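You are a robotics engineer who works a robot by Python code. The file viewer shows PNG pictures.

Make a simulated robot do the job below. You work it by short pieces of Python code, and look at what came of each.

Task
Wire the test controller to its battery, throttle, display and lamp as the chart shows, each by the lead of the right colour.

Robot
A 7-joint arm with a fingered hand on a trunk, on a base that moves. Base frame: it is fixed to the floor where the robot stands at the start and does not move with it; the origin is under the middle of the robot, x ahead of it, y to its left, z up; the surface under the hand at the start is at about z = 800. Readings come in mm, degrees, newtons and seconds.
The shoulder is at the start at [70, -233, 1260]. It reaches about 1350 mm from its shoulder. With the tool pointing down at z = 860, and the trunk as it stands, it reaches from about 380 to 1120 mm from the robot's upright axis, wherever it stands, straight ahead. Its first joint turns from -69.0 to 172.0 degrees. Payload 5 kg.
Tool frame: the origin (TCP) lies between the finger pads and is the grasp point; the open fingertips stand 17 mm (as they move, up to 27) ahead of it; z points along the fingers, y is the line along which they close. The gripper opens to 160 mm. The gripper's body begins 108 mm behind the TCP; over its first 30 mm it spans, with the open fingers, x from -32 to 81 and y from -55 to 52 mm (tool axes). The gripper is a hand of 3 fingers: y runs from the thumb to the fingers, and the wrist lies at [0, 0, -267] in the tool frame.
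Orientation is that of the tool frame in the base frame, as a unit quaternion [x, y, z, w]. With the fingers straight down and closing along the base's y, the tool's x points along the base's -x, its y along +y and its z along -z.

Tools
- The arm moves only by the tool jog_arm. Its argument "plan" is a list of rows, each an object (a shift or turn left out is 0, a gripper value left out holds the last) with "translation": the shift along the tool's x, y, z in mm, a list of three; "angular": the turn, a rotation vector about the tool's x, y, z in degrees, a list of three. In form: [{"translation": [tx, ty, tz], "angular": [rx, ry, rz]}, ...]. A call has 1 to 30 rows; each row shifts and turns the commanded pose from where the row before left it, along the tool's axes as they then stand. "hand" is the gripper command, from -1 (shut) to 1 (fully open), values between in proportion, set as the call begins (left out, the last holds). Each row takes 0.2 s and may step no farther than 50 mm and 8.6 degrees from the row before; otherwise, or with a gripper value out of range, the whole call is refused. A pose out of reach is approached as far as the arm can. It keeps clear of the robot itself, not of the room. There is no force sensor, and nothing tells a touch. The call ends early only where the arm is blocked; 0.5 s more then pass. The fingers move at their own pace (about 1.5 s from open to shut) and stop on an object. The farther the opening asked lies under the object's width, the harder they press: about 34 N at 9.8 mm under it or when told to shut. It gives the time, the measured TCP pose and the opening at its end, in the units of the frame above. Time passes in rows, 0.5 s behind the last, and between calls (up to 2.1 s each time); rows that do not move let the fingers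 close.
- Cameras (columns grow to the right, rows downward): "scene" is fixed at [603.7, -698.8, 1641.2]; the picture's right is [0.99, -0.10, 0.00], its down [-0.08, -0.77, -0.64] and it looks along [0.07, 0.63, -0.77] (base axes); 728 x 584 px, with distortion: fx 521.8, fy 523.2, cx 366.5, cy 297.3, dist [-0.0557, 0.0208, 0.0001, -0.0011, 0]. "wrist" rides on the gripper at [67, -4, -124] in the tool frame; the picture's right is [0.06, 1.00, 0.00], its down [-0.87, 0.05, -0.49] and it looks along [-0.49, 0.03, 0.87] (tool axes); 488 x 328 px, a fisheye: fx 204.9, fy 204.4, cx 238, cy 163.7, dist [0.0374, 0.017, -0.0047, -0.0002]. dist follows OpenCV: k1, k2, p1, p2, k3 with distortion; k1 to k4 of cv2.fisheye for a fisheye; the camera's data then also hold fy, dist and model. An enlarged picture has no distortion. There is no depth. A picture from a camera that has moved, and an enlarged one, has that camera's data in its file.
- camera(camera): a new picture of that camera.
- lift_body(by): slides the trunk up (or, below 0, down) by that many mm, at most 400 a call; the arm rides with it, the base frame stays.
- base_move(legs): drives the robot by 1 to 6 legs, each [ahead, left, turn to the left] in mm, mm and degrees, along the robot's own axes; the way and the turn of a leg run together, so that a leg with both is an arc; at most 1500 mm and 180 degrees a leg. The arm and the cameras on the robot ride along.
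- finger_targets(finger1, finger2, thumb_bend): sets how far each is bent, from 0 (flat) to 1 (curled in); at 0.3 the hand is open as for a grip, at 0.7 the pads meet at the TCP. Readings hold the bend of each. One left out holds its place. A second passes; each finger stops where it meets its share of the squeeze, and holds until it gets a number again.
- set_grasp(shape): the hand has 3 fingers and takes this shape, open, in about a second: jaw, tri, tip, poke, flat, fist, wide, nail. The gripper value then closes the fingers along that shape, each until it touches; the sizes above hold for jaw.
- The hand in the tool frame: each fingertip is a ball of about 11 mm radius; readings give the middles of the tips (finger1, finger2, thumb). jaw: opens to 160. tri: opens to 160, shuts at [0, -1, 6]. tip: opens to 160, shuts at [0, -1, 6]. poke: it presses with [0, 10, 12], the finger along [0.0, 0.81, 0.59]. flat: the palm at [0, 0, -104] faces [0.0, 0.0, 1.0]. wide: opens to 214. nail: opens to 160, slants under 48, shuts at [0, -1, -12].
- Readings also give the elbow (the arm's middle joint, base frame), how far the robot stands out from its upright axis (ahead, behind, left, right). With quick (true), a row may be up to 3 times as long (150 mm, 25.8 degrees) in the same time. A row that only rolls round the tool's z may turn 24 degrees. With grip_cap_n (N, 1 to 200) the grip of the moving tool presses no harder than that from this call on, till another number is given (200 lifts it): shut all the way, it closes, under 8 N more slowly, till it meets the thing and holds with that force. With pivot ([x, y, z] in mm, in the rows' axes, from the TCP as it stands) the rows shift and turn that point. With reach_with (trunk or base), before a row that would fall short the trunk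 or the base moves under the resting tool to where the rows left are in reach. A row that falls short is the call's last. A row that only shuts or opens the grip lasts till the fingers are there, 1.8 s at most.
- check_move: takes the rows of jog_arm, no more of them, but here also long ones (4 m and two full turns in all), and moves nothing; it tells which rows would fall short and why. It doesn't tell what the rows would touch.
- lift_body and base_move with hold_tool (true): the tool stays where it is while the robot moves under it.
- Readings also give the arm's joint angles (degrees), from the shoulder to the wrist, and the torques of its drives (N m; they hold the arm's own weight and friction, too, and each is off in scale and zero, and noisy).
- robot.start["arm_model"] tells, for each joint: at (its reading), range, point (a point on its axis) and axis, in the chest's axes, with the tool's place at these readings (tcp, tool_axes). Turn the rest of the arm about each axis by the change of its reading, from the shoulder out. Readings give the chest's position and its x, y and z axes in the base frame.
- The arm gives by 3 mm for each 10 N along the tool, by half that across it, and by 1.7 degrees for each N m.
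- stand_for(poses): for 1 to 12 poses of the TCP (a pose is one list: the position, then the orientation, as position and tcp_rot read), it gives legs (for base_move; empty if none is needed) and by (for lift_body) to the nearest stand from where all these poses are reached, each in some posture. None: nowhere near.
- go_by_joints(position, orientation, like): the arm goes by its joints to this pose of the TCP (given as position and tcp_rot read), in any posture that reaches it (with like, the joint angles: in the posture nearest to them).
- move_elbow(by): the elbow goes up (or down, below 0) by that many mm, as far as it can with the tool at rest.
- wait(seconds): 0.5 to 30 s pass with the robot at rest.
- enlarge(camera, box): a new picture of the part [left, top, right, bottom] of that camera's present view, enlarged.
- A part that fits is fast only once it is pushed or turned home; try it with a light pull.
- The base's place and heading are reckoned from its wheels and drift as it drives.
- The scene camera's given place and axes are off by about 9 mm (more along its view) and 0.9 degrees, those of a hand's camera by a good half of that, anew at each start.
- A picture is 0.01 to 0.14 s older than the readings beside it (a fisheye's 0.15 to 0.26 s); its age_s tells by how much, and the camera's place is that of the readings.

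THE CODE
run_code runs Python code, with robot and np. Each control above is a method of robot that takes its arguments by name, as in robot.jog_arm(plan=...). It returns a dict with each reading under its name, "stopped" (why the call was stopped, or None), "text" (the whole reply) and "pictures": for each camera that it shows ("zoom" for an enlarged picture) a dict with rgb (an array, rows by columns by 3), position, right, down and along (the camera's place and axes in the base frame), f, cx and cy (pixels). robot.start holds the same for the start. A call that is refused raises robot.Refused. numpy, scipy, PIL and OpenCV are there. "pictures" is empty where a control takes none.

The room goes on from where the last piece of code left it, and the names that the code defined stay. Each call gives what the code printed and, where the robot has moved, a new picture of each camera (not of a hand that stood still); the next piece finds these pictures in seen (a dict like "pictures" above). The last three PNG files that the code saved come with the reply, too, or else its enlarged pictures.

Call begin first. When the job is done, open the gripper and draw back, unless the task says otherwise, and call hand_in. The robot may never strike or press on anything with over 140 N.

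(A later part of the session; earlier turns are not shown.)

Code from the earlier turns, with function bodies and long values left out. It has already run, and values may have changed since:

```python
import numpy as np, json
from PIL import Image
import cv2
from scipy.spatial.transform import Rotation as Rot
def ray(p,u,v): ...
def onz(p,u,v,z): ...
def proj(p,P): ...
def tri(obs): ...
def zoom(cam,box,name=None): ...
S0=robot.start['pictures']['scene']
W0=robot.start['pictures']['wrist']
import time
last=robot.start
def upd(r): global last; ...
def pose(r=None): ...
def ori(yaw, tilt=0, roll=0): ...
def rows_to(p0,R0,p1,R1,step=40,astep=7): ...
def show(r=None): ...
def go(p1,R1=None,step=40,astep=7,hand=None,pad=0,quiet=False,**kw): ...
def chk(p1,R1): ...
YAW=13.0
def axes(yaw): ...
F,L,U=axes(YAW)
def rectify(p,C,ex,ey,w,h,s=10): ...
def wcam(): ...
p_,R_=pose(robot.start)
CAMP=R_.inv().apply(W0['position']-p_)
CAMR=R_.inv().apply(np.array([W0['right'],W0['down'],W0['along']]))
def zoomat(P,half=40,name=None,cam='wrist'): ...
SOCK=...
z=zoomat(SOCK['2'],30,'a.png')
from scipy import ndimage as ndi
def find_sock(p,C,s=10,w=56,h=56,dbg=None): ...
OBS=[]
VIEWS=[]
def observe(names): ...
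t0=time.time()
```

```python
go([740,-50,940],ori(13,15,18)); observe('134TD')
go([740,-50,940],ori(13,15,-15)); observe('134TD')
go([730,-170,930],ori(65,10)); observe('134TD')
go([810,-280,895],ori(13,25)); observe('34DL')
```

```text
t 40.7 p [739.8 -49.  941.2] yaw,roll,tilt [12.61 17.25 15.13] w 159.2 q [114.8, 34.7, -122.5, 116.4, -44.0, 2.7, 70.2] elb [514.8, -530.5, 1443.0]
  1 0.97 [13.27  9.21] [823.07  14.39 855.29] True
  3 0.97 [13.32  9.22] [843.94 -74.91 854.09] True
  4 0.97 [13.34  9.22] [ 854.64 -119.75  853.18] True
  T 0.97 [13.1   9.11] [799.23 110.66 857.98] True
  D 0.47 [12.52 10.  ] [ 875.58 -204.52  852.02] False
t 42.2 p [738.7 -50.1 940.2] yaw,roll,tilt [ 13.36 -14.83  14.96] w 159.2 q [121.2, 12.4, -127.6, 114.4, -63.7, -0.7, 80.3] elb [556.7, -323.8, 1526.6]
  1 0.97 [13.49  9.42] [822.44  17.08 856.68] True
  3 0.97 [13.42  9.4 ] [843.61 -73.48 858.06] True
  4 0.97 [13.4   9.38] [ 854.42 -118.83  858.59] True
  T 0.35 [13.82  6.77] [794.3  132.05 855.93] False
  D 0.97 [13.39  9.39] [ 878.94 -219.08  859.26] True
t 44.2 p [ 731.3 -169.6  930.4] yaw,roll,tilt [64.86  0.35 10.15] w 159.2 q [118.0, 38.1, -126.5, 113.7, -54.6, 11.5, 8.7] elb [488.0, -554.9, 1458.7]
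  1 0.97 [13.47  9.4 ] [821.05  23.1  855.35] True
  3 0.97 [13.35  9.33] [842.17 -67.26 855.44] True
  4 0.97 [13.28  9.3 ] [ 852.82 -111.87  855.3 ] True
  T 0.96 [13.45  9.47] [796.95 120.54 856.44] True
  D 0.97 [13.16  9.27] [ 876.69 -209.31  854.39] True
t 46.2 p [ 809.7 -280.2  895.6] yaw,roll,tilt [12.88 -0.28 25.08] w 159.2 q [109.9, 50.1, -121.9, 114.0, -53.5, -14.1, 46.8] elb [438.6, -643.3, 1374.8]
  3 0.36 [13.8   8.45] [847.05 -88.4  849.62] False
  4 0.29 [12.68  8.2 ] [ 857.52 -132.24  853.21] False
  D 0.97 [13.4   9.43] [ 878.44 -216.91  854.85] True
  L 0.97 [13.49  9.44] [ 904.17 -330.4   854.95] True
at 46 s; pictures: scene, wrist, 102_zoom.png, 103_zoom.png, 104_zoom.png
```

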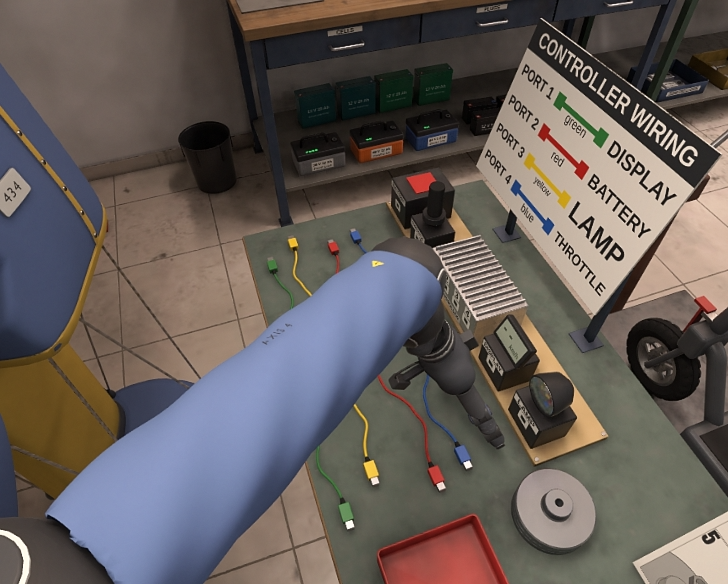

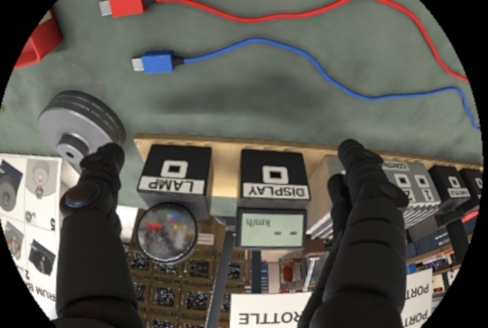

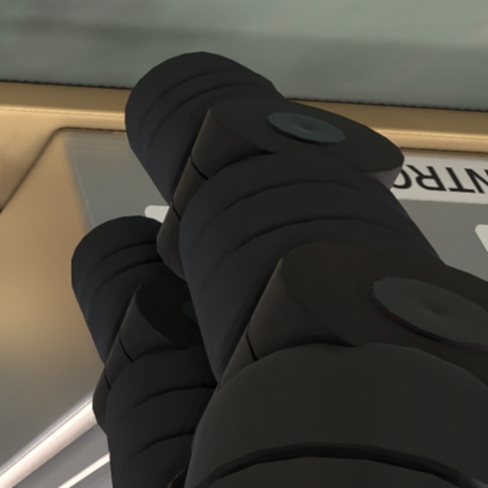

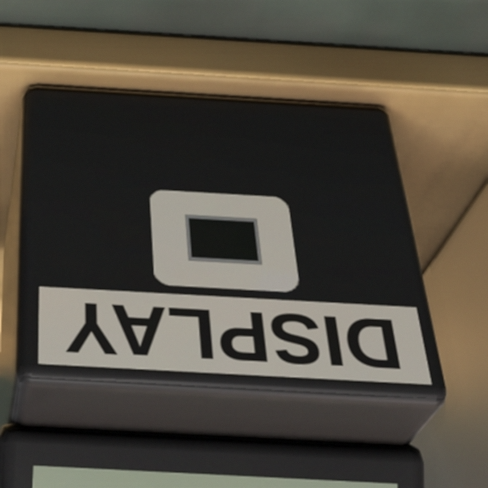

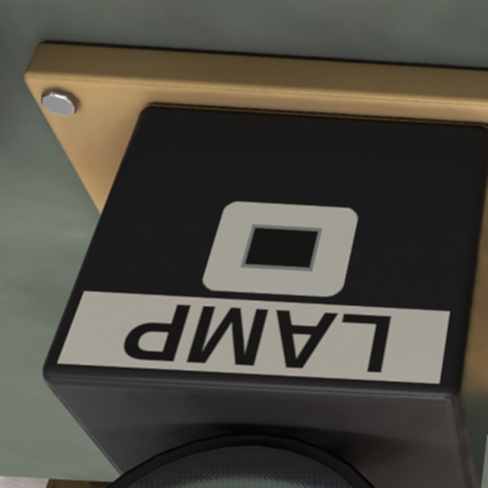

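```python
from scipy.optimize import least_squares
def camR(p): return np.array([p['right'],p['down'],p['along']]).T  # columns
def orth(M): return Rot.from_matrix(M)
# consistency of camera data with the tool reading
for v in VIEWS:
    z=list(v['pics'].values())[0]; p,R=pose(v['r'])
    print(R.inv().apply(z['position']-p), np.degrees((orth(CAMR.T).inv()*R.inv()*orth(camR(z))).as_rotvec()))
names=list(SOCK)
def fit():
    nv=len(VIEWS)
    def unpack(x): return x[:3],x[3:6],x[6:30].reshape(8,3),x[30:].reshape(nv,6)
    def res(x):
        dp,dr,P,dv=unpack(x); out=[]
        for vi,n,z,uv in OBS:
            Rc=orth(camR(z)); pos=np.array(z['position'])+Rc.apply(dp)+dv[vi,:3]
            Rc=Rot.from_rotvec(np.radians(dv[vi,3:]))*Rc*Rot.from_rotvec(np.radians(dr))
            c=Rc.inv().apply(P[names.index(n)]-pos); c/=np.linalg.norm(c)
            d=np.array([(uv[0]-z['cx'])/z['f'],(uv[1]-z['cy'])/z['f'],1]); d/=np.linalg.norm(d)
            out+=list((c-d)/0.0005)
        out+=list(dv[:,:3].ravel()/0.4)+list(dv[:,3:].ravel()/0.15)+list(dp/5)+list(dr/0.6)
        out+=list((P-np.array([SOCK[n] for n in names])).ravel()/20)
        return np.array(out)
    x0=np.concatenate([np.zeros(6),np.array([SOCK[n] for n in names]).ravel(),np.zeros(6*nv)])
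    s=least_squares(res,x0); dp,dr,P,dv=unpack(s.x)
    sd=np.sqrt(np.diag(np.linalg.inv(s.jac.T@s.jac)))
    print('dp',dp,sd[:3],'dr',dr,sd[3:6],'rms',np.sqrt(np.mean(s.fun[:3*len(OBS)]**2)))
    for i,n in enumerate(names): print(n,P[i],sd[6+3*i:9+3*i])
    print(dv)
    return dp,dr,P,dv
dp,dr,PP,dv=fit()
```

```text
[  66.95   -4.02 -123.47] [-0.11 -0.11  0.02]
[  68.66   -4.53 -124.25] [-0.05 -0.01 -0.01]
[  67.34   -2.98 -125.75] [-0.1  -0.19 -0.13]
[  66.75   -3.34 -123.53] [-0.05 -0.2  -0.12]
[  66.09   -4.58 -125.36] [-0.09 -0.05 -0.08]
[  67.74   -4.17 -123.85] [-0.16 -0.12 -0.19]
[  66.47   -3.76 -124.76] [-0.12 -0.15 -0.01]
[  66.2    -5.33 -124.5 ] [ 0.   -0.04  0.01]
[  65.51   -4.78 -124.55] [-0.19 -0.07 -0.06]
[  67.16   -3.86 -123.08] [-0.11 -0.01 -0.11]
[  66.09   -3.78 -124.64] [-0.05 -0.19 -0.06]
dp [ 6.39 -3.62 -3.17] [0.97 0.89 0.9 ] dr [-0.    0.07 -0.08] [0.11 0.16 0.13] rms 0.4985348306035275
1 [815.62  22.53 854.01] [0.5  0.64 1.09]
2 [826.35 -22.51 853.94] [0.56 0.68 1.09]
3 [837.19 -67.72 853.81] [0.5  0.68 1.08]
4 [ 847.88 -112.97  853.78] [0.55 0.69 1.09]
D [ 870.72 -211.93  854.32] [0.78 0.68 1.2 ]
L [ 903.07 -325.33  850.42] [16.97  1.94 10.5 ]
B [766.53 235.11 852.98] [1.08 0.96 1.32]
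T [791.81 121.34 854.6 ] [0.63 0.6  1.16]
[[-0.93 -0.23  0.71 -0.16 -0.18 -0.13]
 [ 0.7  -0.07 -0.19 -0.1  -0.14 -0.16]
 [-0.14 -0.68  0.11  0.01  0.06 -0.07]
 [ 0.17 -0.11 -0.05  0.01 -0.03 -0.06]
 [-0.38  0.2  -0.08 -0.13  0.15 -0.08]
 [ 0.18 -0.04  0.24  0.1  -0.14 -0.1 ]
 [ 0.21  0.47  0.02  0.24 -0.17  0.26]
 [-0.8   0.48  0.15 -0.19  0.19  0.62]
 [ 0.91 -0.24 -1.1   0.58  0.28 -0.16]
 [ 0.16  0.05  0.18 -0.11 -0.19 -0.21]
 [-0.07  0.14  0.01  0.04  0.02  0.08]]
at 46 s; pictures: none, as the robot has not moved
```

```python
CAMP0=np.array([66.8,-4.1,-124.3]); 
_Rm=Rot.from_matrix(CAMR.T)*Rot.from_rotvec(np.radians([-0.09,-0.10,-0.06]))
CAMR0=_Rm
DP=dp.copy();DR=dr.copy()
def fixcam(z,r=None):
    # corrected camera: mean of both readings plus mount correction
    p,R=pose(r); z=dict(z)
    Rc=Rot.concatenate([orth(camR(z)),R*CAMR0]).mean()
    pos=(np.array(z['position'])+p+R.apply(CAMP0))/2+Rc.apply(DP)
    M=(Rc*Rot.from_rotvec(np.radians(DR))).as_matrix()
    z.update(position=pos,right=M[:,0],down=M[:,1],along=M[:,2]); return z
def wcam():
    p,R=pose(); Rc=R*CAMR0; M=(Rc*Rot.from_rotvec(np.radians(DR))).as_matrix()
    return dict(position=p+R.apply(CAMP0)+Rc.apply(DP),right=M[:,0],down=M[:,1],along=M[:,2],f=W0['f'],fy=W0['fy'],cx=W0['cx'],cy=W0['cy'],dist=W0['dist'],model='fisheye')
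def wz(P,half=40,name=None): return fixcam(zoomat(np.array(P,float),half,name))
print('cam in tool',CAMP0+CAMR0.apply(DP))
for i,n in enumerate(names): SOCK[n]=PP[i].copy()
SOCK['L']=np.array([897.3,-325,854])
go([790,-368,860],ori(13,15),hand=0.3)
A1=wz([795,-365,805],45,'a.png')
go([795,-368,860],ori(-35,5))
A2=wz([795,-365,805],45,'b.png')
chk([800,-368,860],ori(-77,0))
```

```text
cam in tool [  71.89    1.98 -125.28]
t 47.9 p [ 790.  -367.8  859.4] yaw,roll,tilt [13.19 -0.09 14.8 ] w 101.2 q [107.4, 54.4, -121.2, 107.7, -59.4, -5.0, 38.0] elb [413.3, -671.9, 1350.9]
t 50.6 p [ 796.  -367.3  860.6] yaw,roll,tilt [-35.05   0.21   4.86] w 101.4 q [104.7, 47.4, -117.3, 99.6, -71.7, 1.7, 86.0] elb [462.1, -622.3, 1351.9]
every row is in reach
fingertips at the last pose, as now bent (base frame): [[857.0, -340.0, 853.0], [864.0, -369.0, 854.0], [738.0, -383.0, 855.0]]
at 51 s; pictures: scene, wrist, a.png, b.png
```

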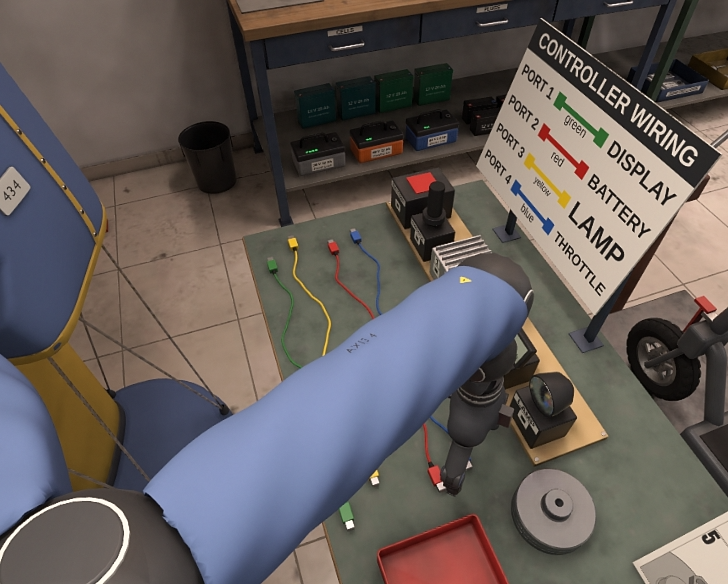

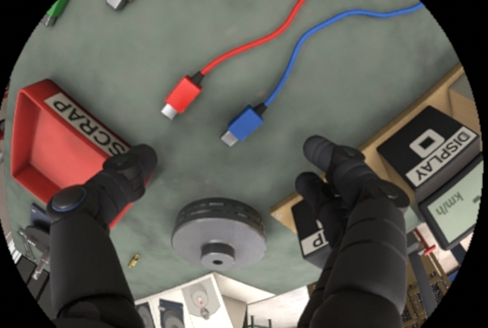

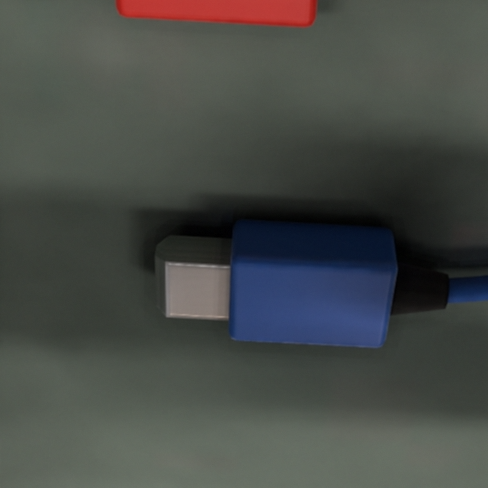

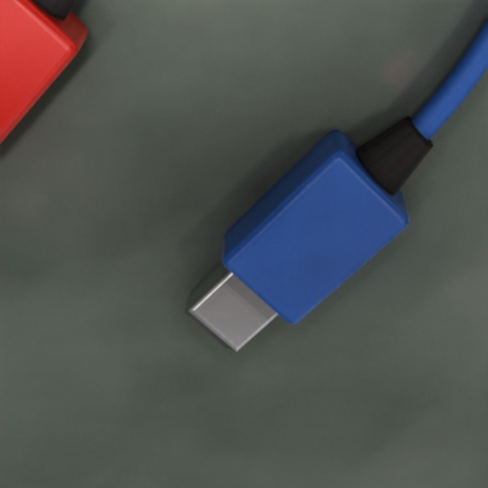

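```python
go([795,-368,860],ori(-77,0))
A3=wz([795,-365,805],45,'a.png')
pts={'tipL':((166,263),(191,311)),'tipR':((166,317),(237,350)),'bodyFR':((231,340),(293,324)),'bodyRR':((383,347),(408,222)),'bodyRL':((395,266),(340,153)),'bodyFL':((232,261),(225,262))}
for k,(a,b) in pts.items(): print(k,tri([(A1,*a),(A2,*b)]))
```

```text
t 52.5 p [ 795.2 -369.8  860.5] yaw,roll,tilt [-76.93   0.23   0.11] w 101.4 q [103.6, 47.0, -116.5, 96.3, -72.6, 6.8, 125.2] elb [469.6, -620.9, 1344.0]
tipL (array([ 796.82, -379.34,  809.75]), [0.4934355706302376, 0.4934355706300708])
tipR (array([ 808.13, -376.66,  809.87]), [0.6626052831400545, 0.6626052831401708])
bodyFR (array([ 807.73, -364.28,  812.4 ]), [0.6755339852296642, 0.6755339852294261])
bodyRR (array([ 800.75, -337.34,  812.89]), [0.45445229447918195, 0.4544522944795431])
bodyRL (array([ 784.65, -341.37,  811.35]), [0.23325384182647238, 0.23325384182672454])
bodyFL (array([ 791.55, -368.46,  811.43]), [0.7594232778553378, 0.7594232778552957])
at 52 s; pictures: scene, wrist, a.png
```

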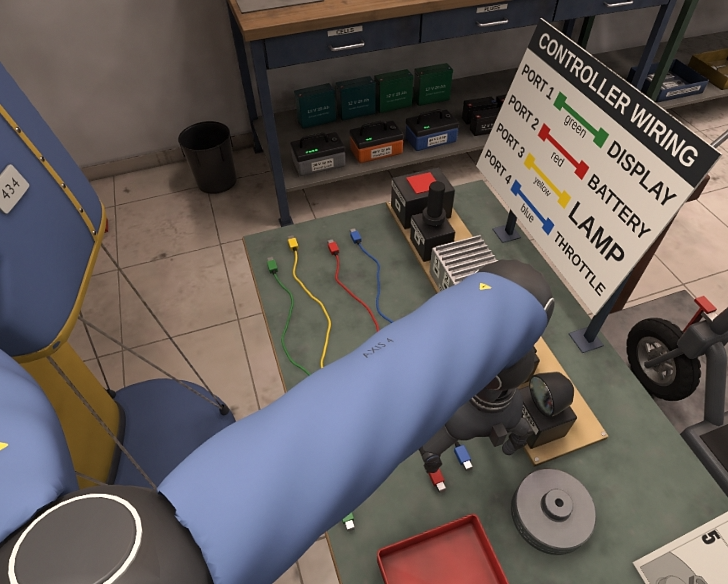

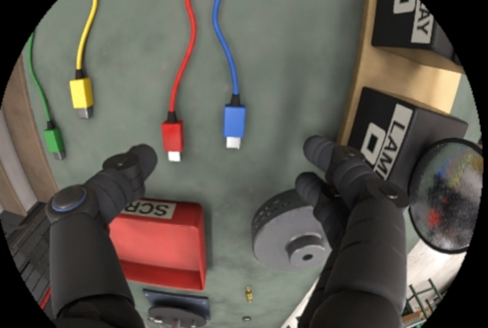

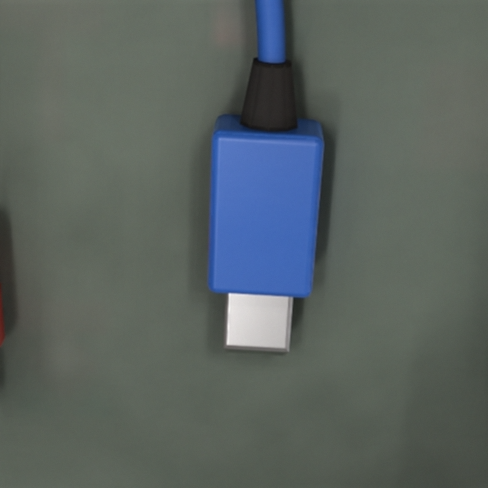

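```python
go([760,-350,1000],ori(-77,0))
chk([720,-330,1030],ori(-85,42))
```

```text
t 53.8 p [ 761.  -347.5 1000.4] yaw,roll,tilt [-76.93   0.21   0.27] w 101.4 q [120.0, 46.4, -122.3, 103.9, -75.8, 16.7, 130.7] elb [436.1, -615.2, 1447.0]
every row is in reach
fingertips at the last pose, as now bent (base frame): [[780.0, -319.0, 1014.0], [782.0, -342.0, 1034.0], [656.0, -340.0, 1026.0]]
at 54 s; pictures: scene, wrist
```

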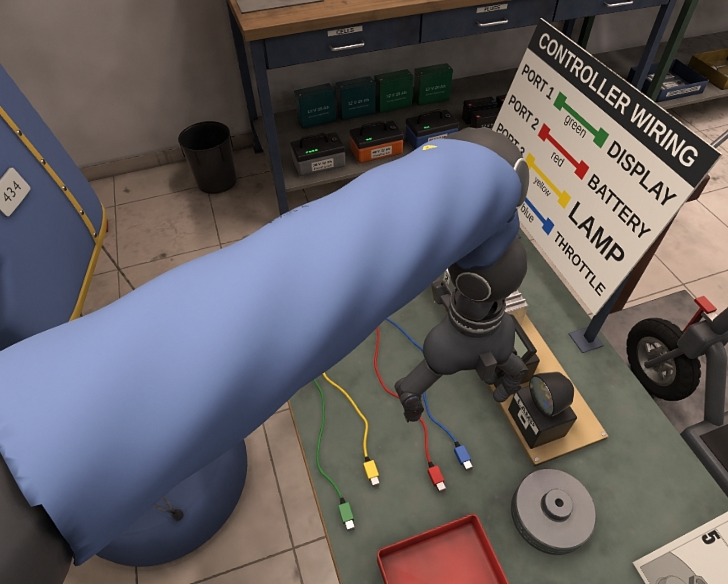

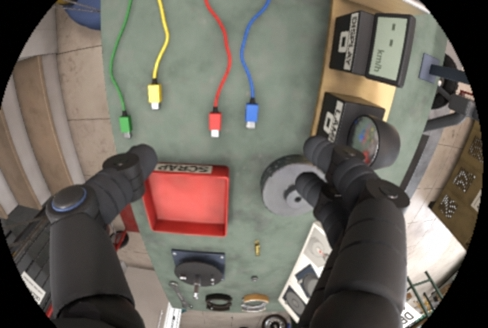

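```python
go([740,-400,1050],ori(-105,55))
upd(robot.jog_arm(plan=[{}],hand=-0.75)); print(last['fingertips'])
HJ=zoomat(pose()[0]-pose()[1].apply([0,0,20]),60,'a.png',cam='scene'); HJr=last
upd(robot.set_grasp(shape='nail'))
upd(robot.jog_arm(plan=[{}],hand=-0.75)); print(last['fingertips'])
HN=zoomat(pose()[0]-pose()[1].apply([0,0,20]),60,'b.png',cam='scene'); HNr=last
```

```text
t 55.8 p [ 744.6 -386.4 1034. ] yaw,roll,tilt [-96.89  -2.48  38.79] w 101.4 q [128.4, 18.1, -146.3, 102.1, -83.9, 19.4, 156.3] elb [511.8, -388.4, 1571.1]
[[15.4, 18.6, 6.4], [-15.2, 19.2, 6.2], [-0.8, -22.4, 3.1]]
[[14.3, 19.8, -11.9], [-14.7, 20.7, -12.1], [0.3, -22.8, -13.5]]
at 62 s; pictures: scene, wrist, a.png, b.png
```

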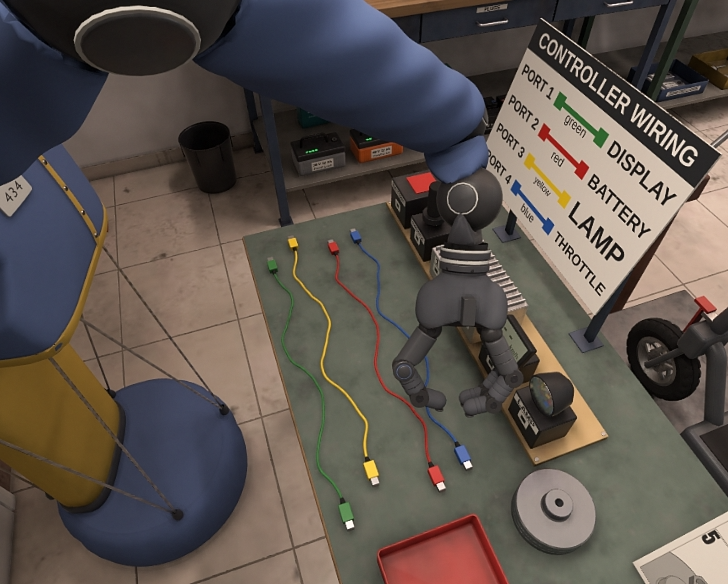

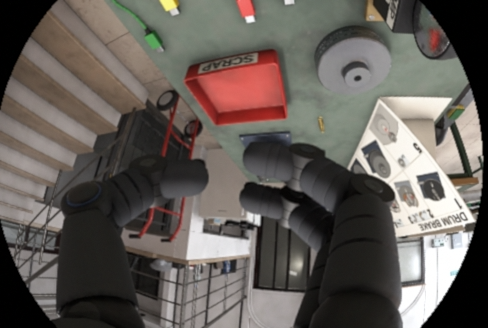

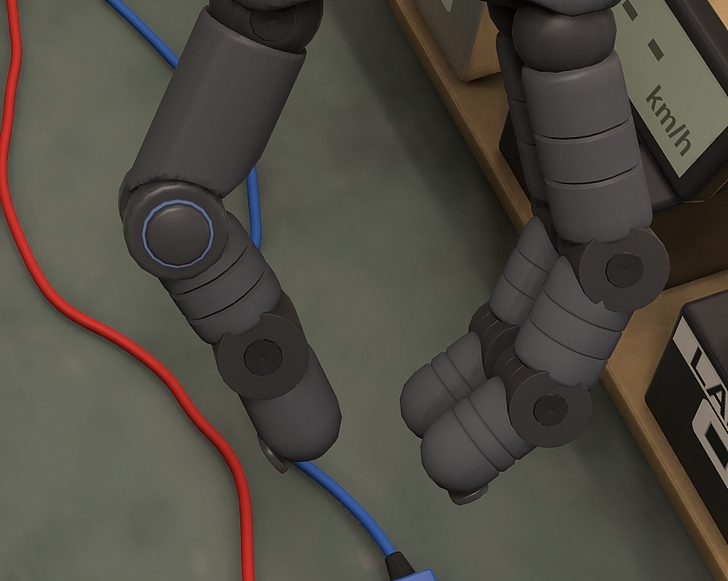

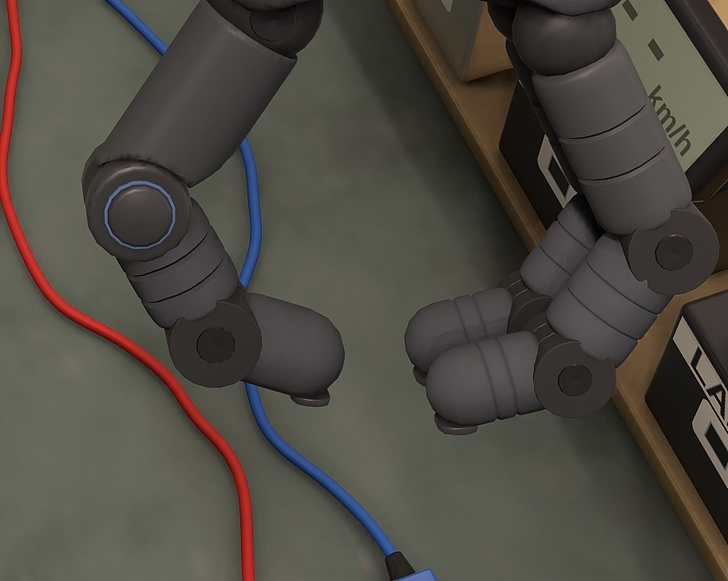

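```python
def plug_edges(c,R,dims=None):
    Lb,Wb,Hb,Lt,Wt,Ht=dims or DIM
    # plug frame: origin = middle of body's front face, x to the tip
    E=[]
    for (x0,x1,w,h) in [(-Lb,0,Wb/2,Hb/2),(0,Lt,Wt/2,Ht/2)]:
        V=np.array([[x,y,z] for x in (x0,x1) for y in (-w,w) for z in (-h,h)])
        for i in range(8):
            for j in range(i+1,8):
                if bin(i^j).count('1')==1: E.append((c+R.apply(V[i]),c+R.apply(V[j])))
    return E
def overlay(z,c,R,name=None,sc=1.6,dims=None,extra=[]):
    im=cv2.resize(z['rgb'],None,fx=sc,fy=sc,interpolation=cv2.INTER_CUBIC).copy()
    for a,b in list(plug_edges(c,R,dims))+list(extra):
        uv=(proj(z,np.array([a,b]))+0.5)*sc-0.5
        cv2.line(im,tuple(int(round(t*16)) for t in uv[0]),tuple(int(round(t*16)) for t in uv[1]),(255,0,255),1,cv2.LINE_AA,4)
    if name: Image.fromarray(im).save(name)
    return im
DIM=(29,18,12,12,12,8)
for k,obs in {'tipL':[(A1,166,263),(A2,191,311),(A3,227,346)],'tipR':[(A1,166,317),(A2,237,350),(A3,288,348)]}.items(): print(k,tri(obs))
print('body outline at z=811.5',[onz(A3,u,v,811.5) for u,v in [(208,292),(312,297),(324,141),(212,137)]])
print('tip outline',[onz(A3,u,v,809.5) for u,v in [(224,349),(290,352),(293,297),(227,293)]])
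# side face bottom in A1
a=np.array([791.55,-368.46,811.43]);b=np.array([784.65,-341.37,811.35]); n=np.cross(b-a,[0,0,1]); n/=np.linalg.norm(n)
if n[0]>0:n=-n
for uv in [(240,220),(385,227),(240,257),(385,262)]:
    o,d=ray(A1,*uv); print(o+d*(((a+0.5*n)-o)@n)/(d@n))
c=np.array([799.7,-366.0,806]);Rp=Rot.from_euler('z',-75.8,degrees=True)
Image.fromarray(np.hstack([overlay(z,c,Rp)[150:650,170:730] for z in (A1,A2,A3)])).save('a.png')
upd(robot.set_grasp(shape='jaw'))
for b in [(0.3,0.6,0.6),(0.5,0.65,0.65),(0.2,0.65,0.65),(0.0,0.6,0.6)]:
    r=upd(robot.finger_targets(finger1=b[0],finger2=b[1],thumb_bend=b[2])); print(b,r['bend'],r['fingertips'],r['gripper_width'])
```

```text
tipL (array([ 795.14, -378.97,  812.2 ]), [0.8800663694075118, 0.8563490394592533, 0.69180330558955])
tipR (array([ 806.03, -376.23,  812.52]), [1.168046642789682, 0.9291185754172658, 0.877797022825244])
body outline at z=811.5 [array([ 788.49, -370.03,  811.5 ]), array([ 806.51, -365.65,  811.5 ]), array([ 800.09, -338.69,  811.5 ]), array([ 782.19, -343.36,  811.5 ])]
tip outline [array([ 794.29, -380.95,  809.5 ]), array([ 806.19, -378.04,  809.5 ]), array([ 803.52, -367.4 ,  809.5 ]), array([ 791.91, -370.06,  809.5 ])]
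[ 790.97 -368.21  800.08]
[ 784.49 -342.75  800.17]
[ 790.86 -367.77  811.81]
[ 784.65 -343.41  811.31]
(0.3, 0.6, 0.6) [0.3, 0.54, 0.43] [[15.0, 90.1, 6.8], [-15.6, 41.0, 11.6], [0.3, -48.9, 10.5]] 125.7
(0.5, 0.65, 0.65) [0.46, 0.65, 0.65] [[15.1, 58.4, 7.7], [-15.2, 21.0, 5.8], [0.0, -22.0, 4.3]] 66.6
(0.2, 0.65, 0.65) [0.28, 0.65, 0.65] [[15.0, 93.7, 3.5], [-15.2, 21.0, 5.8], [0.0, -22.0, 4.3]] 102.5
(0.0, 0.6, 0.6) [0.01, 0.6, 0.6] [[14.8, 124.4, -12.8], [-14.5, 30.9, 6.2], [0.3, -32.0, 4.3]] 143.2
at 67 s; pictures: scene, wrist, a.png
```

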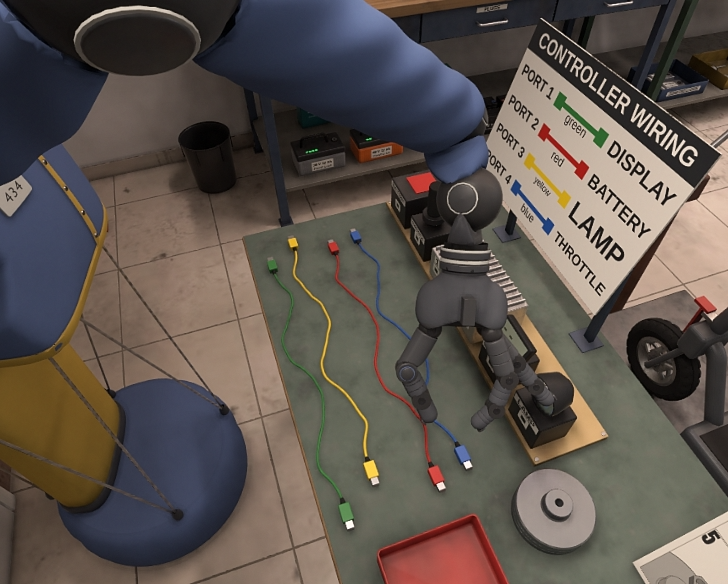

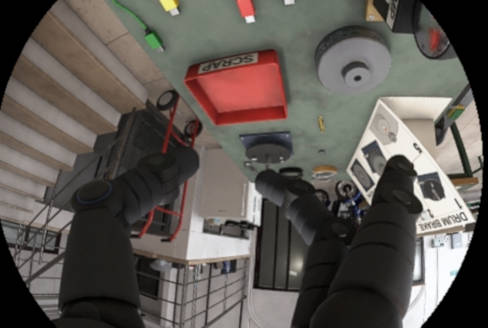

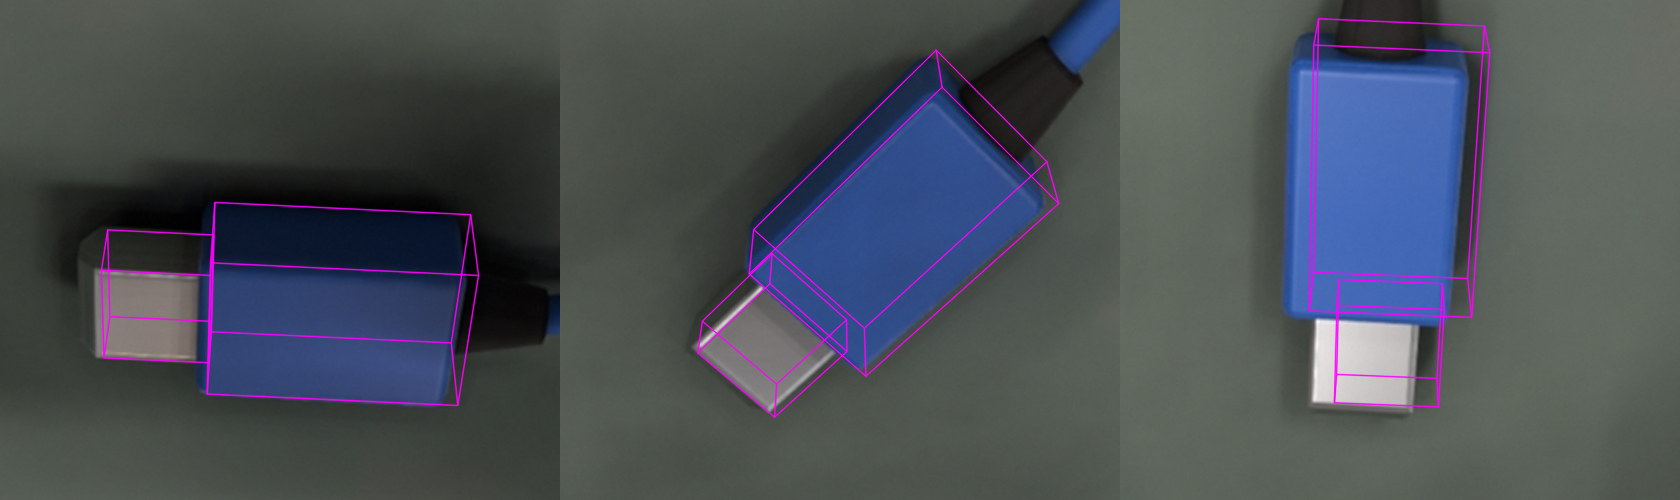

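```python
def ft(f1=None,f2=None,th=None,n=1,quiet=False):
    kw={k:float(v) for k,v in dict(finger1=f1,finger2=f2,thumb_bend=th).items() if v is not None}
    for i in range(n): r=upd(robot.finger_targets(**kw))
    if not quiet: print((f1,f2,th),r['bend'],r['fingertips'],r['gripper_width'])
    return r
ft(0.6,0.6,0.4,n=2)
for b in [0.7,0.8,0.9,1.0]: ft(b)
ft(None,0.62,0.62,n=2)
zoomat(pose()[0]-pose()[1].apply([0,0,20]),60,'a.png',cam='scene')
```

```text
(0.6, 0.6, 0.4) [0.51, 0.6, 0.42] [[15.2, 44.9, 12.8], [-14.5, 30.9, 6.2], [-0.5, -72.1, 4.6]] 103.8
(0.7, None, None) [0.7, 0.6, 0.42] [[15.5, 10.8, 5.5], [-14.5, 30.9, 6.2], [-0.5, -72.1, 4.6]] 69.6
(0.8, None, None) [0.8, 0.6, 0.42] [[15.0, -9.2, -8.6], [-14.5, 30.9, 6.2], [-0.5, -72.1, 4.6]] 51.8
(0.9, None, None) [0.9, 0.6, 0.34] [[15.5, -21.2, -31.2], [-14.5, 30.9, 6.2], [0.4, -70.5, 3.7]] 47.2
(1.0, None, None) [1.0, 0.6, 0.36] [[15.2, -25.7, -52.0], [-14.5, 30.9, 6.2], [-0.4, -63.3, 1.5]] 52.4
(None, 0.62, 0.62) [1.0, 0.62, 0.63] [[15.6, -25.7, -53.1], [-14.8, 26.6, 5.5], [0.3, -18.5, -2.5]] 37.9
at 76 s; pictures: scene, wrist, a.png
```

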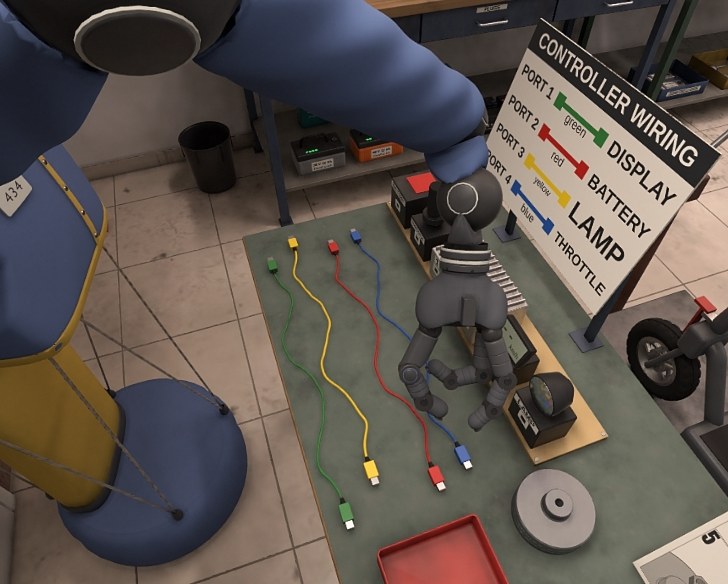

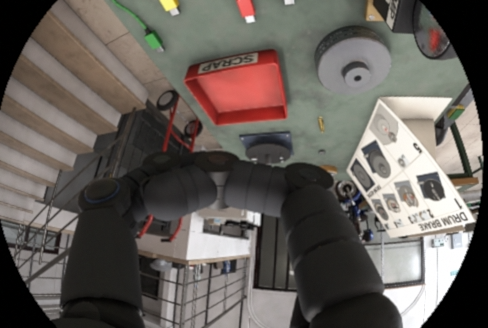

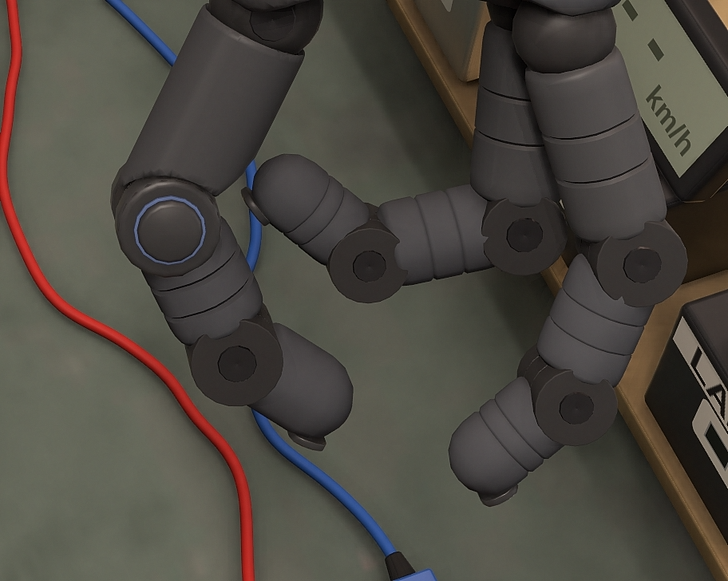

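```python
_go=go
def go(p1,R1=None,step=40,astep=7,hand=None,pad=0,quiet=False,**kw):
    if R1 is None: R1=pose()[1]
    r=_go(p1,R1,step,astep,hand,pad,quiet,**kw)
    p,R=pose(); e=np.linalg.norm(p-np.array(p1)); a=np.degrees((R.inv()*R1).magnitude())
    if e>4 or a>2: print('!!! OFF TARGET',round(e,1),round(a,1),[l for l in r['text'].split('\n') if 'short' in l or 'block' in l or 'reach' in l])
    return r
upd(robot.set_grasp(shape='jaw'))
go([780,-360,960],ori(-63,0),hand=-0.6)
ft(0.6,0.62,0.62,n=2)
go([797,-352,860],ori(-63,0))
def circles(z,im,sc,cs,r=10.5,col=(0,255,0)):
    for c in cs:
        d=c-z['position']; D=np.linalg.norm(d); d/=D; e1=np.cross(d,[0,0,1.]); e1/=np.linalg.norm(e1); e2=np.cross(d,e1)
        t=np.linspace(0,2*np.pi,60); P=c[None]-d*r*r/D+r*np.sqrt(1-r*r/D/D)*(np.cos(t)[:,None]*e1+np.sin(t)[:,None]*e2)
        uv=(proj(z,P)+0.5)*sc-0.5
        cv2.polylines(im,[np.round(uv*16).astype(np.int32)],True,col,1,cv2.LINE_AA,4)
    return im
def tips(): 
    p,R=pose(); return p+R.apply(np.array(last['fingertips']))
DIM=(28,18,12,13,12,8)
z=wz(pose()[0]+np.array([0,0,-15]),70)
c=np.array([798.5,-367.5,806]);Rp=Rot.from_euler('z',-75.8,degrees=True)
im=overlay(z,c,Rp,sc=2); circles(z,im,2,tips()); Image.fromarray(im).save('a.png')
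Image.fromarray(rectify(VIEWS[0]['pics']['2'],np.array([832.5,-26.8,855]),-L,-U,50,90,8)).save('b.png')
```

```text
t 79.7 p [ 778.8 -360.2  959.4] yaw,roll,tilt [-62.77  -0.2    0.12] w 31.5 q [121.4, 43.7, -130.8, 101.4, -68.2, 17.9, 116.1] elb [447.5, -602.0, 1461.7]
(0.6, 0.62, 0.62) [0.6, 0.62, 0.62] [[14.6, 29.3, 7.3], [-15.3, 26.6, 6.3], [0.0, -27.3, 5.1]] 44.8
t 83.2 p [ 799.  -352.8  860.1] yaw,roll,tilt [-63.34   0.32   0.07] w 44.9 q [109.2, 43.6, -124.9, 97.1, -67.1, 10.5, 114.8] elb [479.0, -598.8, 1380.8]
at 83 s; pictures: scene, wrist, a.png, b.png
```

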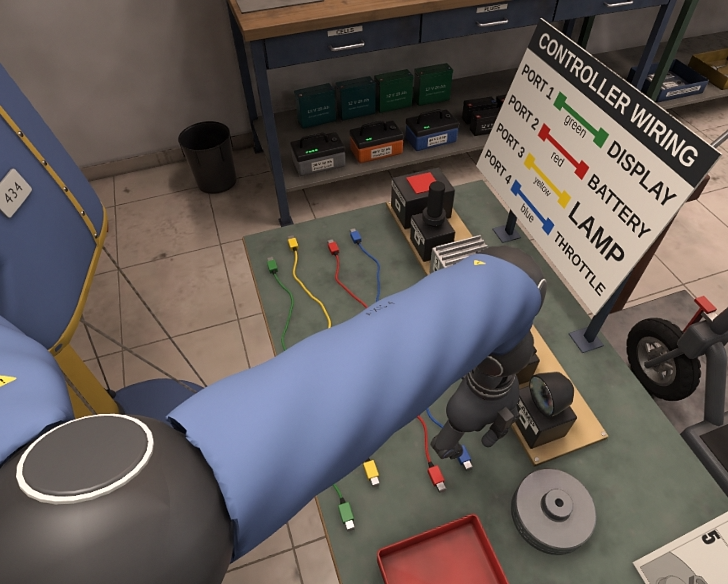

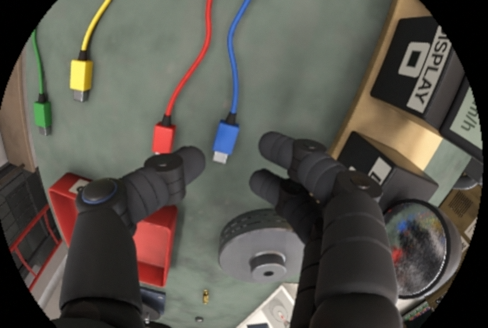

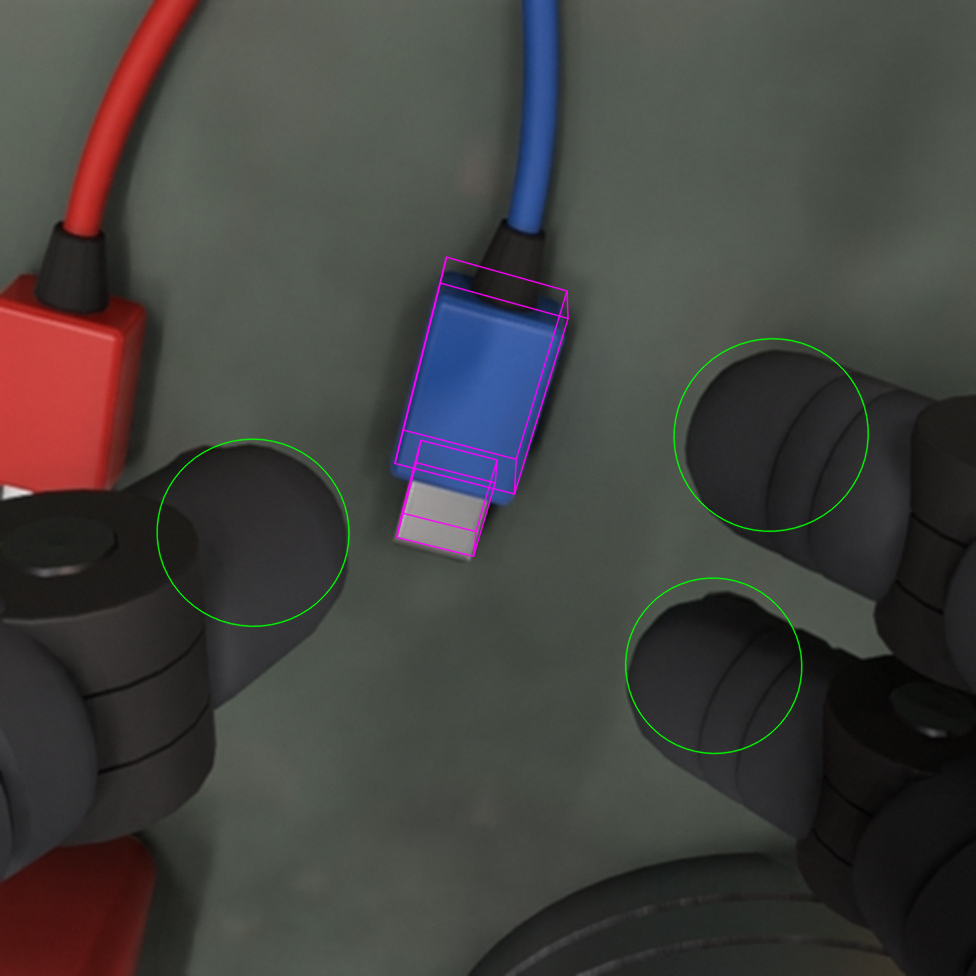

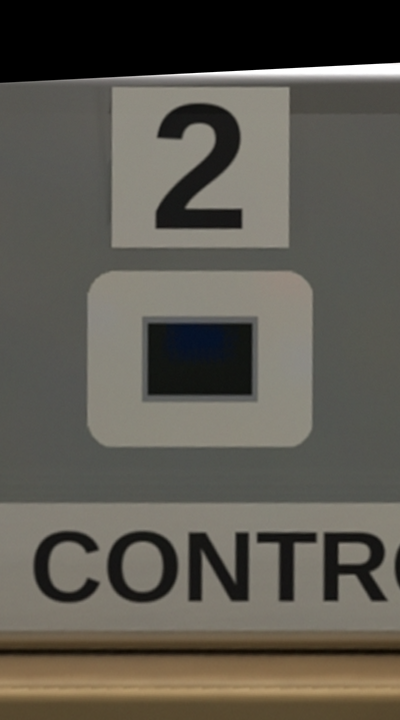

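```python
from scipy.spatial import ConvexHull
def cscore(rgb,col):
    a=rgb.astype(np.float32); r,g,b=a[...,0],a[...,1],a[...,2]; s=(r+g+b)/3+25
    v={'b':b-(r+g)/2,'r':r-(g+b)/2,'y':(r+g)/2-b,'g':g-(r+b)/2}[col]/s
    return v
_sph=np.array([[x,y,z] for x in np.linspace(0,1,5) for y in np.linspace(0,1,5) for z in np.linspace(0,1,5) if max(x,y,z)==1]); _sph/=np.linalg.norm(_sph,axis=1)[:,None]
def body_pts(d,rr=1.5):
    out=[]
    for sx in(-1,1):
        for sy in(-1,1):
            for sz in(-1,1):
                s=np.array([sx,sy,sz]); out.append((np.array([d[0]/2-rr,d[1]/2-rr,d[2]/2-rr])+_sph*rr)*s+np.array([-d[0]/2,0,0]))
    return np.vstack(out)
def sil_samples(z,c,R,V,step=1.0):
    uv=proj(z,c+R.apply(V)); h=ConvexHull(uv).vertices; out=[];nn=[]
    cen=uv[h].mean(0)
    for i,j in zip(h,np.roll(h,-1)):
        l=np.linalg.norm(V[i]-V[j]); 
        if l<3: continue
        t=uv[j]-uv[i]; t/=np.linalg.norm(t); n=np.array([t[1],-t[0]]); 
        if n@(uv[i]-cen)<0:n=-n
        for f in np.linspace(0.06,0.94,max(2,int(l/step))): out.append(V[i]*(1-f)+V[j]*f); nn.append(n)
    return np.array(out),np.array(nn)
def edge_search(img,uv,nn,k,minh):
    ts=np.arange(-k-2,k+2.01,0.5)
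    pr=ndi.map_coordinates(img,[uv[:,1,None]+nn[:,1,None]*ts,uv[:,0,None]+nn[:,0,None]*ts],order=1,mode='nearest')
    d=-np.gradient(ndi.gaussian_filter1d(pr,1.5,axis=1),axis=1)*2
    i=np.argmax(d[:,4:-4],1)+4; ar=np.arange(len(i)); a,b,c=d[ar,i-1],d[ar,i],d[ar,i+1]
    off=np.clip(0.5*(a-c)/np.minimum(a-2*b+c,-1e-9),-1,1)
    return ts[i]+off*0.5,b>minh
def fit_table(z,col,c,yaw,fitdims=False,ks=(25,12,6,3)):
    img=cv2.GaussianBlur(cscore(z['rgb'],col),(0,0),1.0); x=np.array([c[0],c[1],yaw]); zc=c[2]
    for k in ks:
        R=Rot.from_euler('z',x[2],degrees=True); cc=np.array([x[0],x[1],zc])
        V,nn=sil_samples(z,cc,R,body_pts(DIM)); uv=proj(z,cc+R.apply(V)); t,ok=edge_search(img,uv,nn,k,0.025)
        ok&=~((V[:,0]<-DIM[0]+2)&(abs(V[:,1])<6))
        tg=uv+nn*t[:,None]
        f=lambda x:((proj(z,np.array([x[0],x[1],zc])+Rot.from_euler('z',x[2],degrees=True).apply(V[ok]))-tg[ok])*nn[ok]).sum(1)
        s=least_squares(f,x,loss='soft_l1',f_scale=1.0); x=s.x
    return np.array([x[0],x[1],zc]),x[2],(int(ok.sum()),len(ok),round(float(np.median(abs(s.fun))),2)),(V[ok],s.fun)
ims=[]
for zz in (A1,A2,A3,z):
    cc,yw,q,(V,rs)=fit_table(zz,'b',np.array([798.5,-368,806]),-76)
    print(cc,yw,q,'res L,R,front,rear',[round(float(np.median(rs[m])),2) if m.any() else None for m in (V[:,1]>7.6,V[:,1]<-7.6,V[:,0]>-1.4,V[:,0]<-26.6)])
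    ims.append(cv2.resize(overlay(zz,cc,Rot.from_euler('z',yw,degrees=True)),(600,600)))
Image.fromarray(np.vstack([np.hstack(ims[:2]),np.hstack(ims[2:])])).save('a.png')
```

```text
[ 799.16 -367.35  806.  ] -76.71937639792326 (75, 98, 0.72) res L,R,front,rear [-4.11, -0.66, -0.47, -3.24]
[ 798.87 -366.86  806.  ] -77.01535817145198 (85, 98, 2.18) res L,R,front,rear [-2.5, -1.99, -0.19, -3.9]
[ 797.34 -368.04  806.  ] -76.94773143961102 (84, 98, 1.78) res L,R,front,rear [-1.82, -1.82, -0.24, -2.32]
[ 798.66 -370.05  806.  ] -77.91821268887595 (85, 98, 0.81) res L,R,front,rear [-1.1, -0.94, -0.19, -0.6]
at 83 s; pictures: a.png
```

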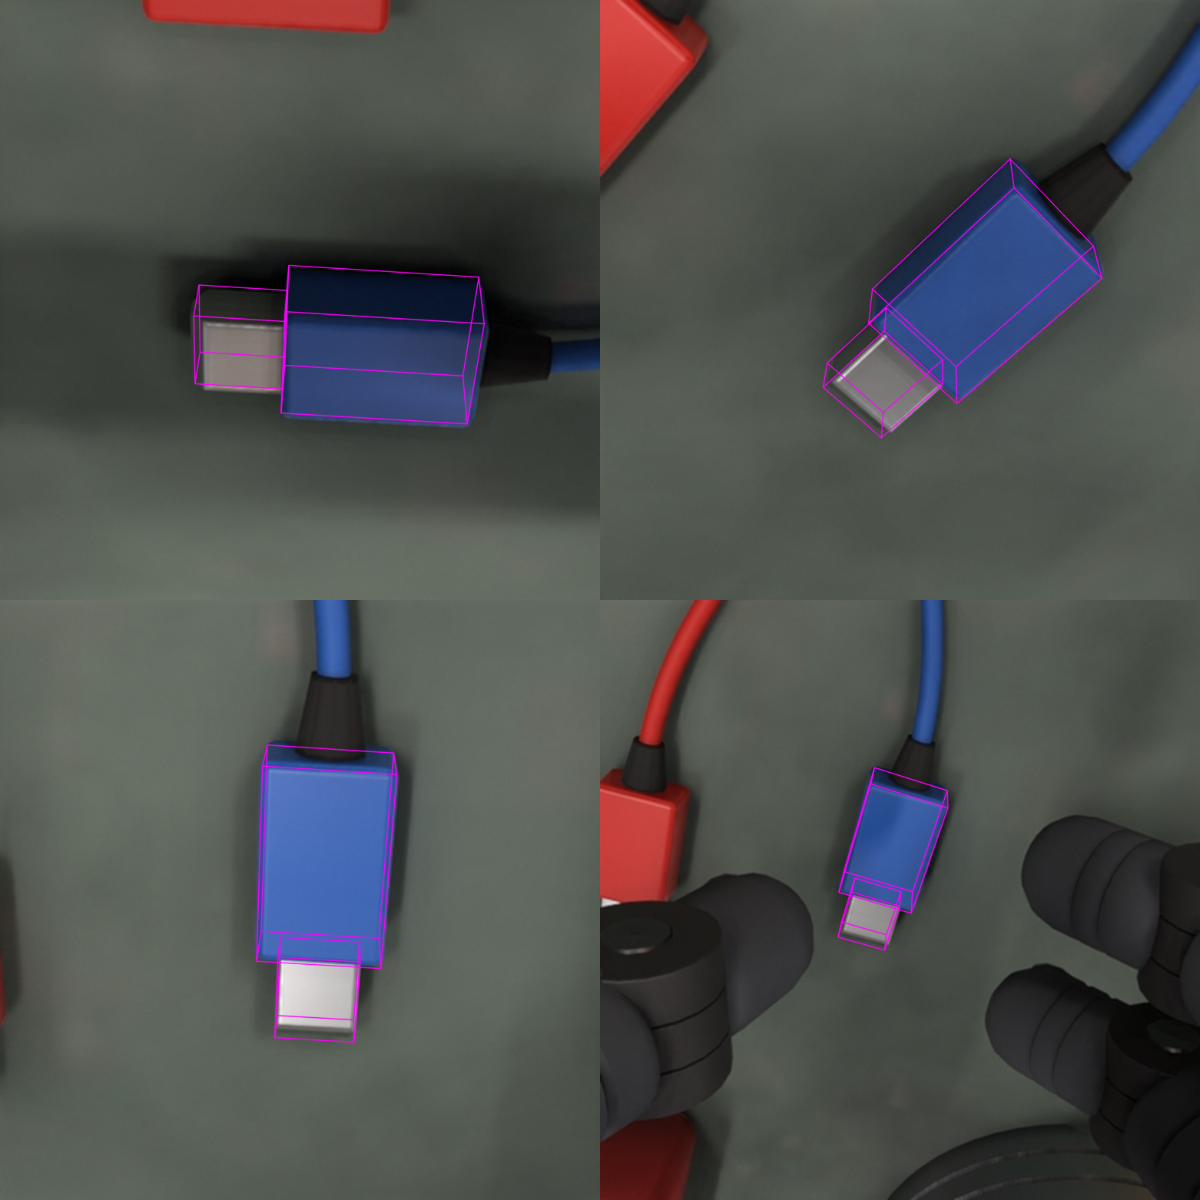

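```python
CMD=list(pose())
def mv(p1=None,R1=None,step=40,astep=7,pad=0,quiet=False,**kw):
    p0,R0=CMD
    p1=p0.copy() if p1 is None else np.array(p1,float); R1=R0 if R1 is None else R1
    rows=rows_to(p0,R0,p1,R1,step,astep)+[{}]*pad
    while rows:
        r=upd(robot.jog_arm(plan=rows[:30],**kw)); rows=rows[30:]
        if r['stopped']: break
    CMD[:]=[p1,R1]
    p,R=pose(); e=p-p1; a=np.degrees((R*R1.inv()).as_rotvec())
    if r['stopped'] or np.linalg.norm(e)>8 or np.linalg.norm(a)>3:
        print('!!! OFF TARGET',e,a,r['text'][:400]); CMD[:]=[p,R]; raise RuntimeError('off target')
    if not quiet: print('cmd',p1,'err',e,a,'q',r['joint angles'])
    return r
PHI=14.; ST=6.5
def grasp_pose(c,yaw,z,phi=None,st=None):
    phi=PHI if phi is None else phi; st=ST if st is None else st
    R=ori(yaw+phi,0); a=axes(yaw)[0]; l=axes(yaw)[1]
    ph=np.radians(phi); ysum=(39-15*np.sin(ph))/np.cos(ph); yt=ysum/2+0.4
    T=c+a*(st-28)-l*19.5
    p=T-R.apply([0,-yt,0]); p[2]=z
    return p,R
def look_table(col,c,yaw,name='a.png',half=55):
    z=wz(c-axes(yaw)[0]*12,half); cc,yw,q,(V,rs)=fit_table(z,col,c,yaw)
    print('plug',cc,round(yw,2),q,[round(float(np.median(rs[m])),2) if m.any() else None for m in (V[:,1]>7.6,V[:,1]<-7.6,V[:,0]>-1.4,V[:,0]<-26.6)])
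    im=overlay(z,cc,Rot.from_euler('z',yw,degrees=True),sc=1.6); circles(z,im,1.6,tips()); 
    if name: Image.fromarray(im).save(name)
    return cc,yw,z
c=np.array([798.5,-369,806]);yw=-77.3
p,R=grasp_pose(c,yw,845); mv(p,R)
c1,yw1,B1=look_table('b',c,yw)
p,R=grasp_pose((c+c1)/2,(yw+yw1)/2,826); mv(p,R,step=10)
c2,yw2,B2=look_table('b',c,yw,'b.png')
```

```text
cmd [ 791.39 -343.94  845.  ] err [ 0.11  0.84 -0.5 ] [-0.01  0.41  0.12] q [107.8, 43.3, -124.6, 97.6, -66.6, 9.8, 115.7]
plug [ 797.88 -371.02  806.  ] -77.76 (83, 98, 1.16) [-1.86, -1.32, -0.09, -0.3]
cmd [ 791.18 -344.93  826.  ] err [ 0.42  2.43 -0.2 ] [-0.01  0.41  0.35] q [106.3, 43.3, -124.6, 97.2, -65.7, 8.8, 115.5]
plug [ 799.05 -370.36  806.  ] -78.28 (83, 98, 1.17) [-1.61, -1.21, -0.23, -1.81]
at 85 s; pictures: scene, wrist, a.png, b.png
```

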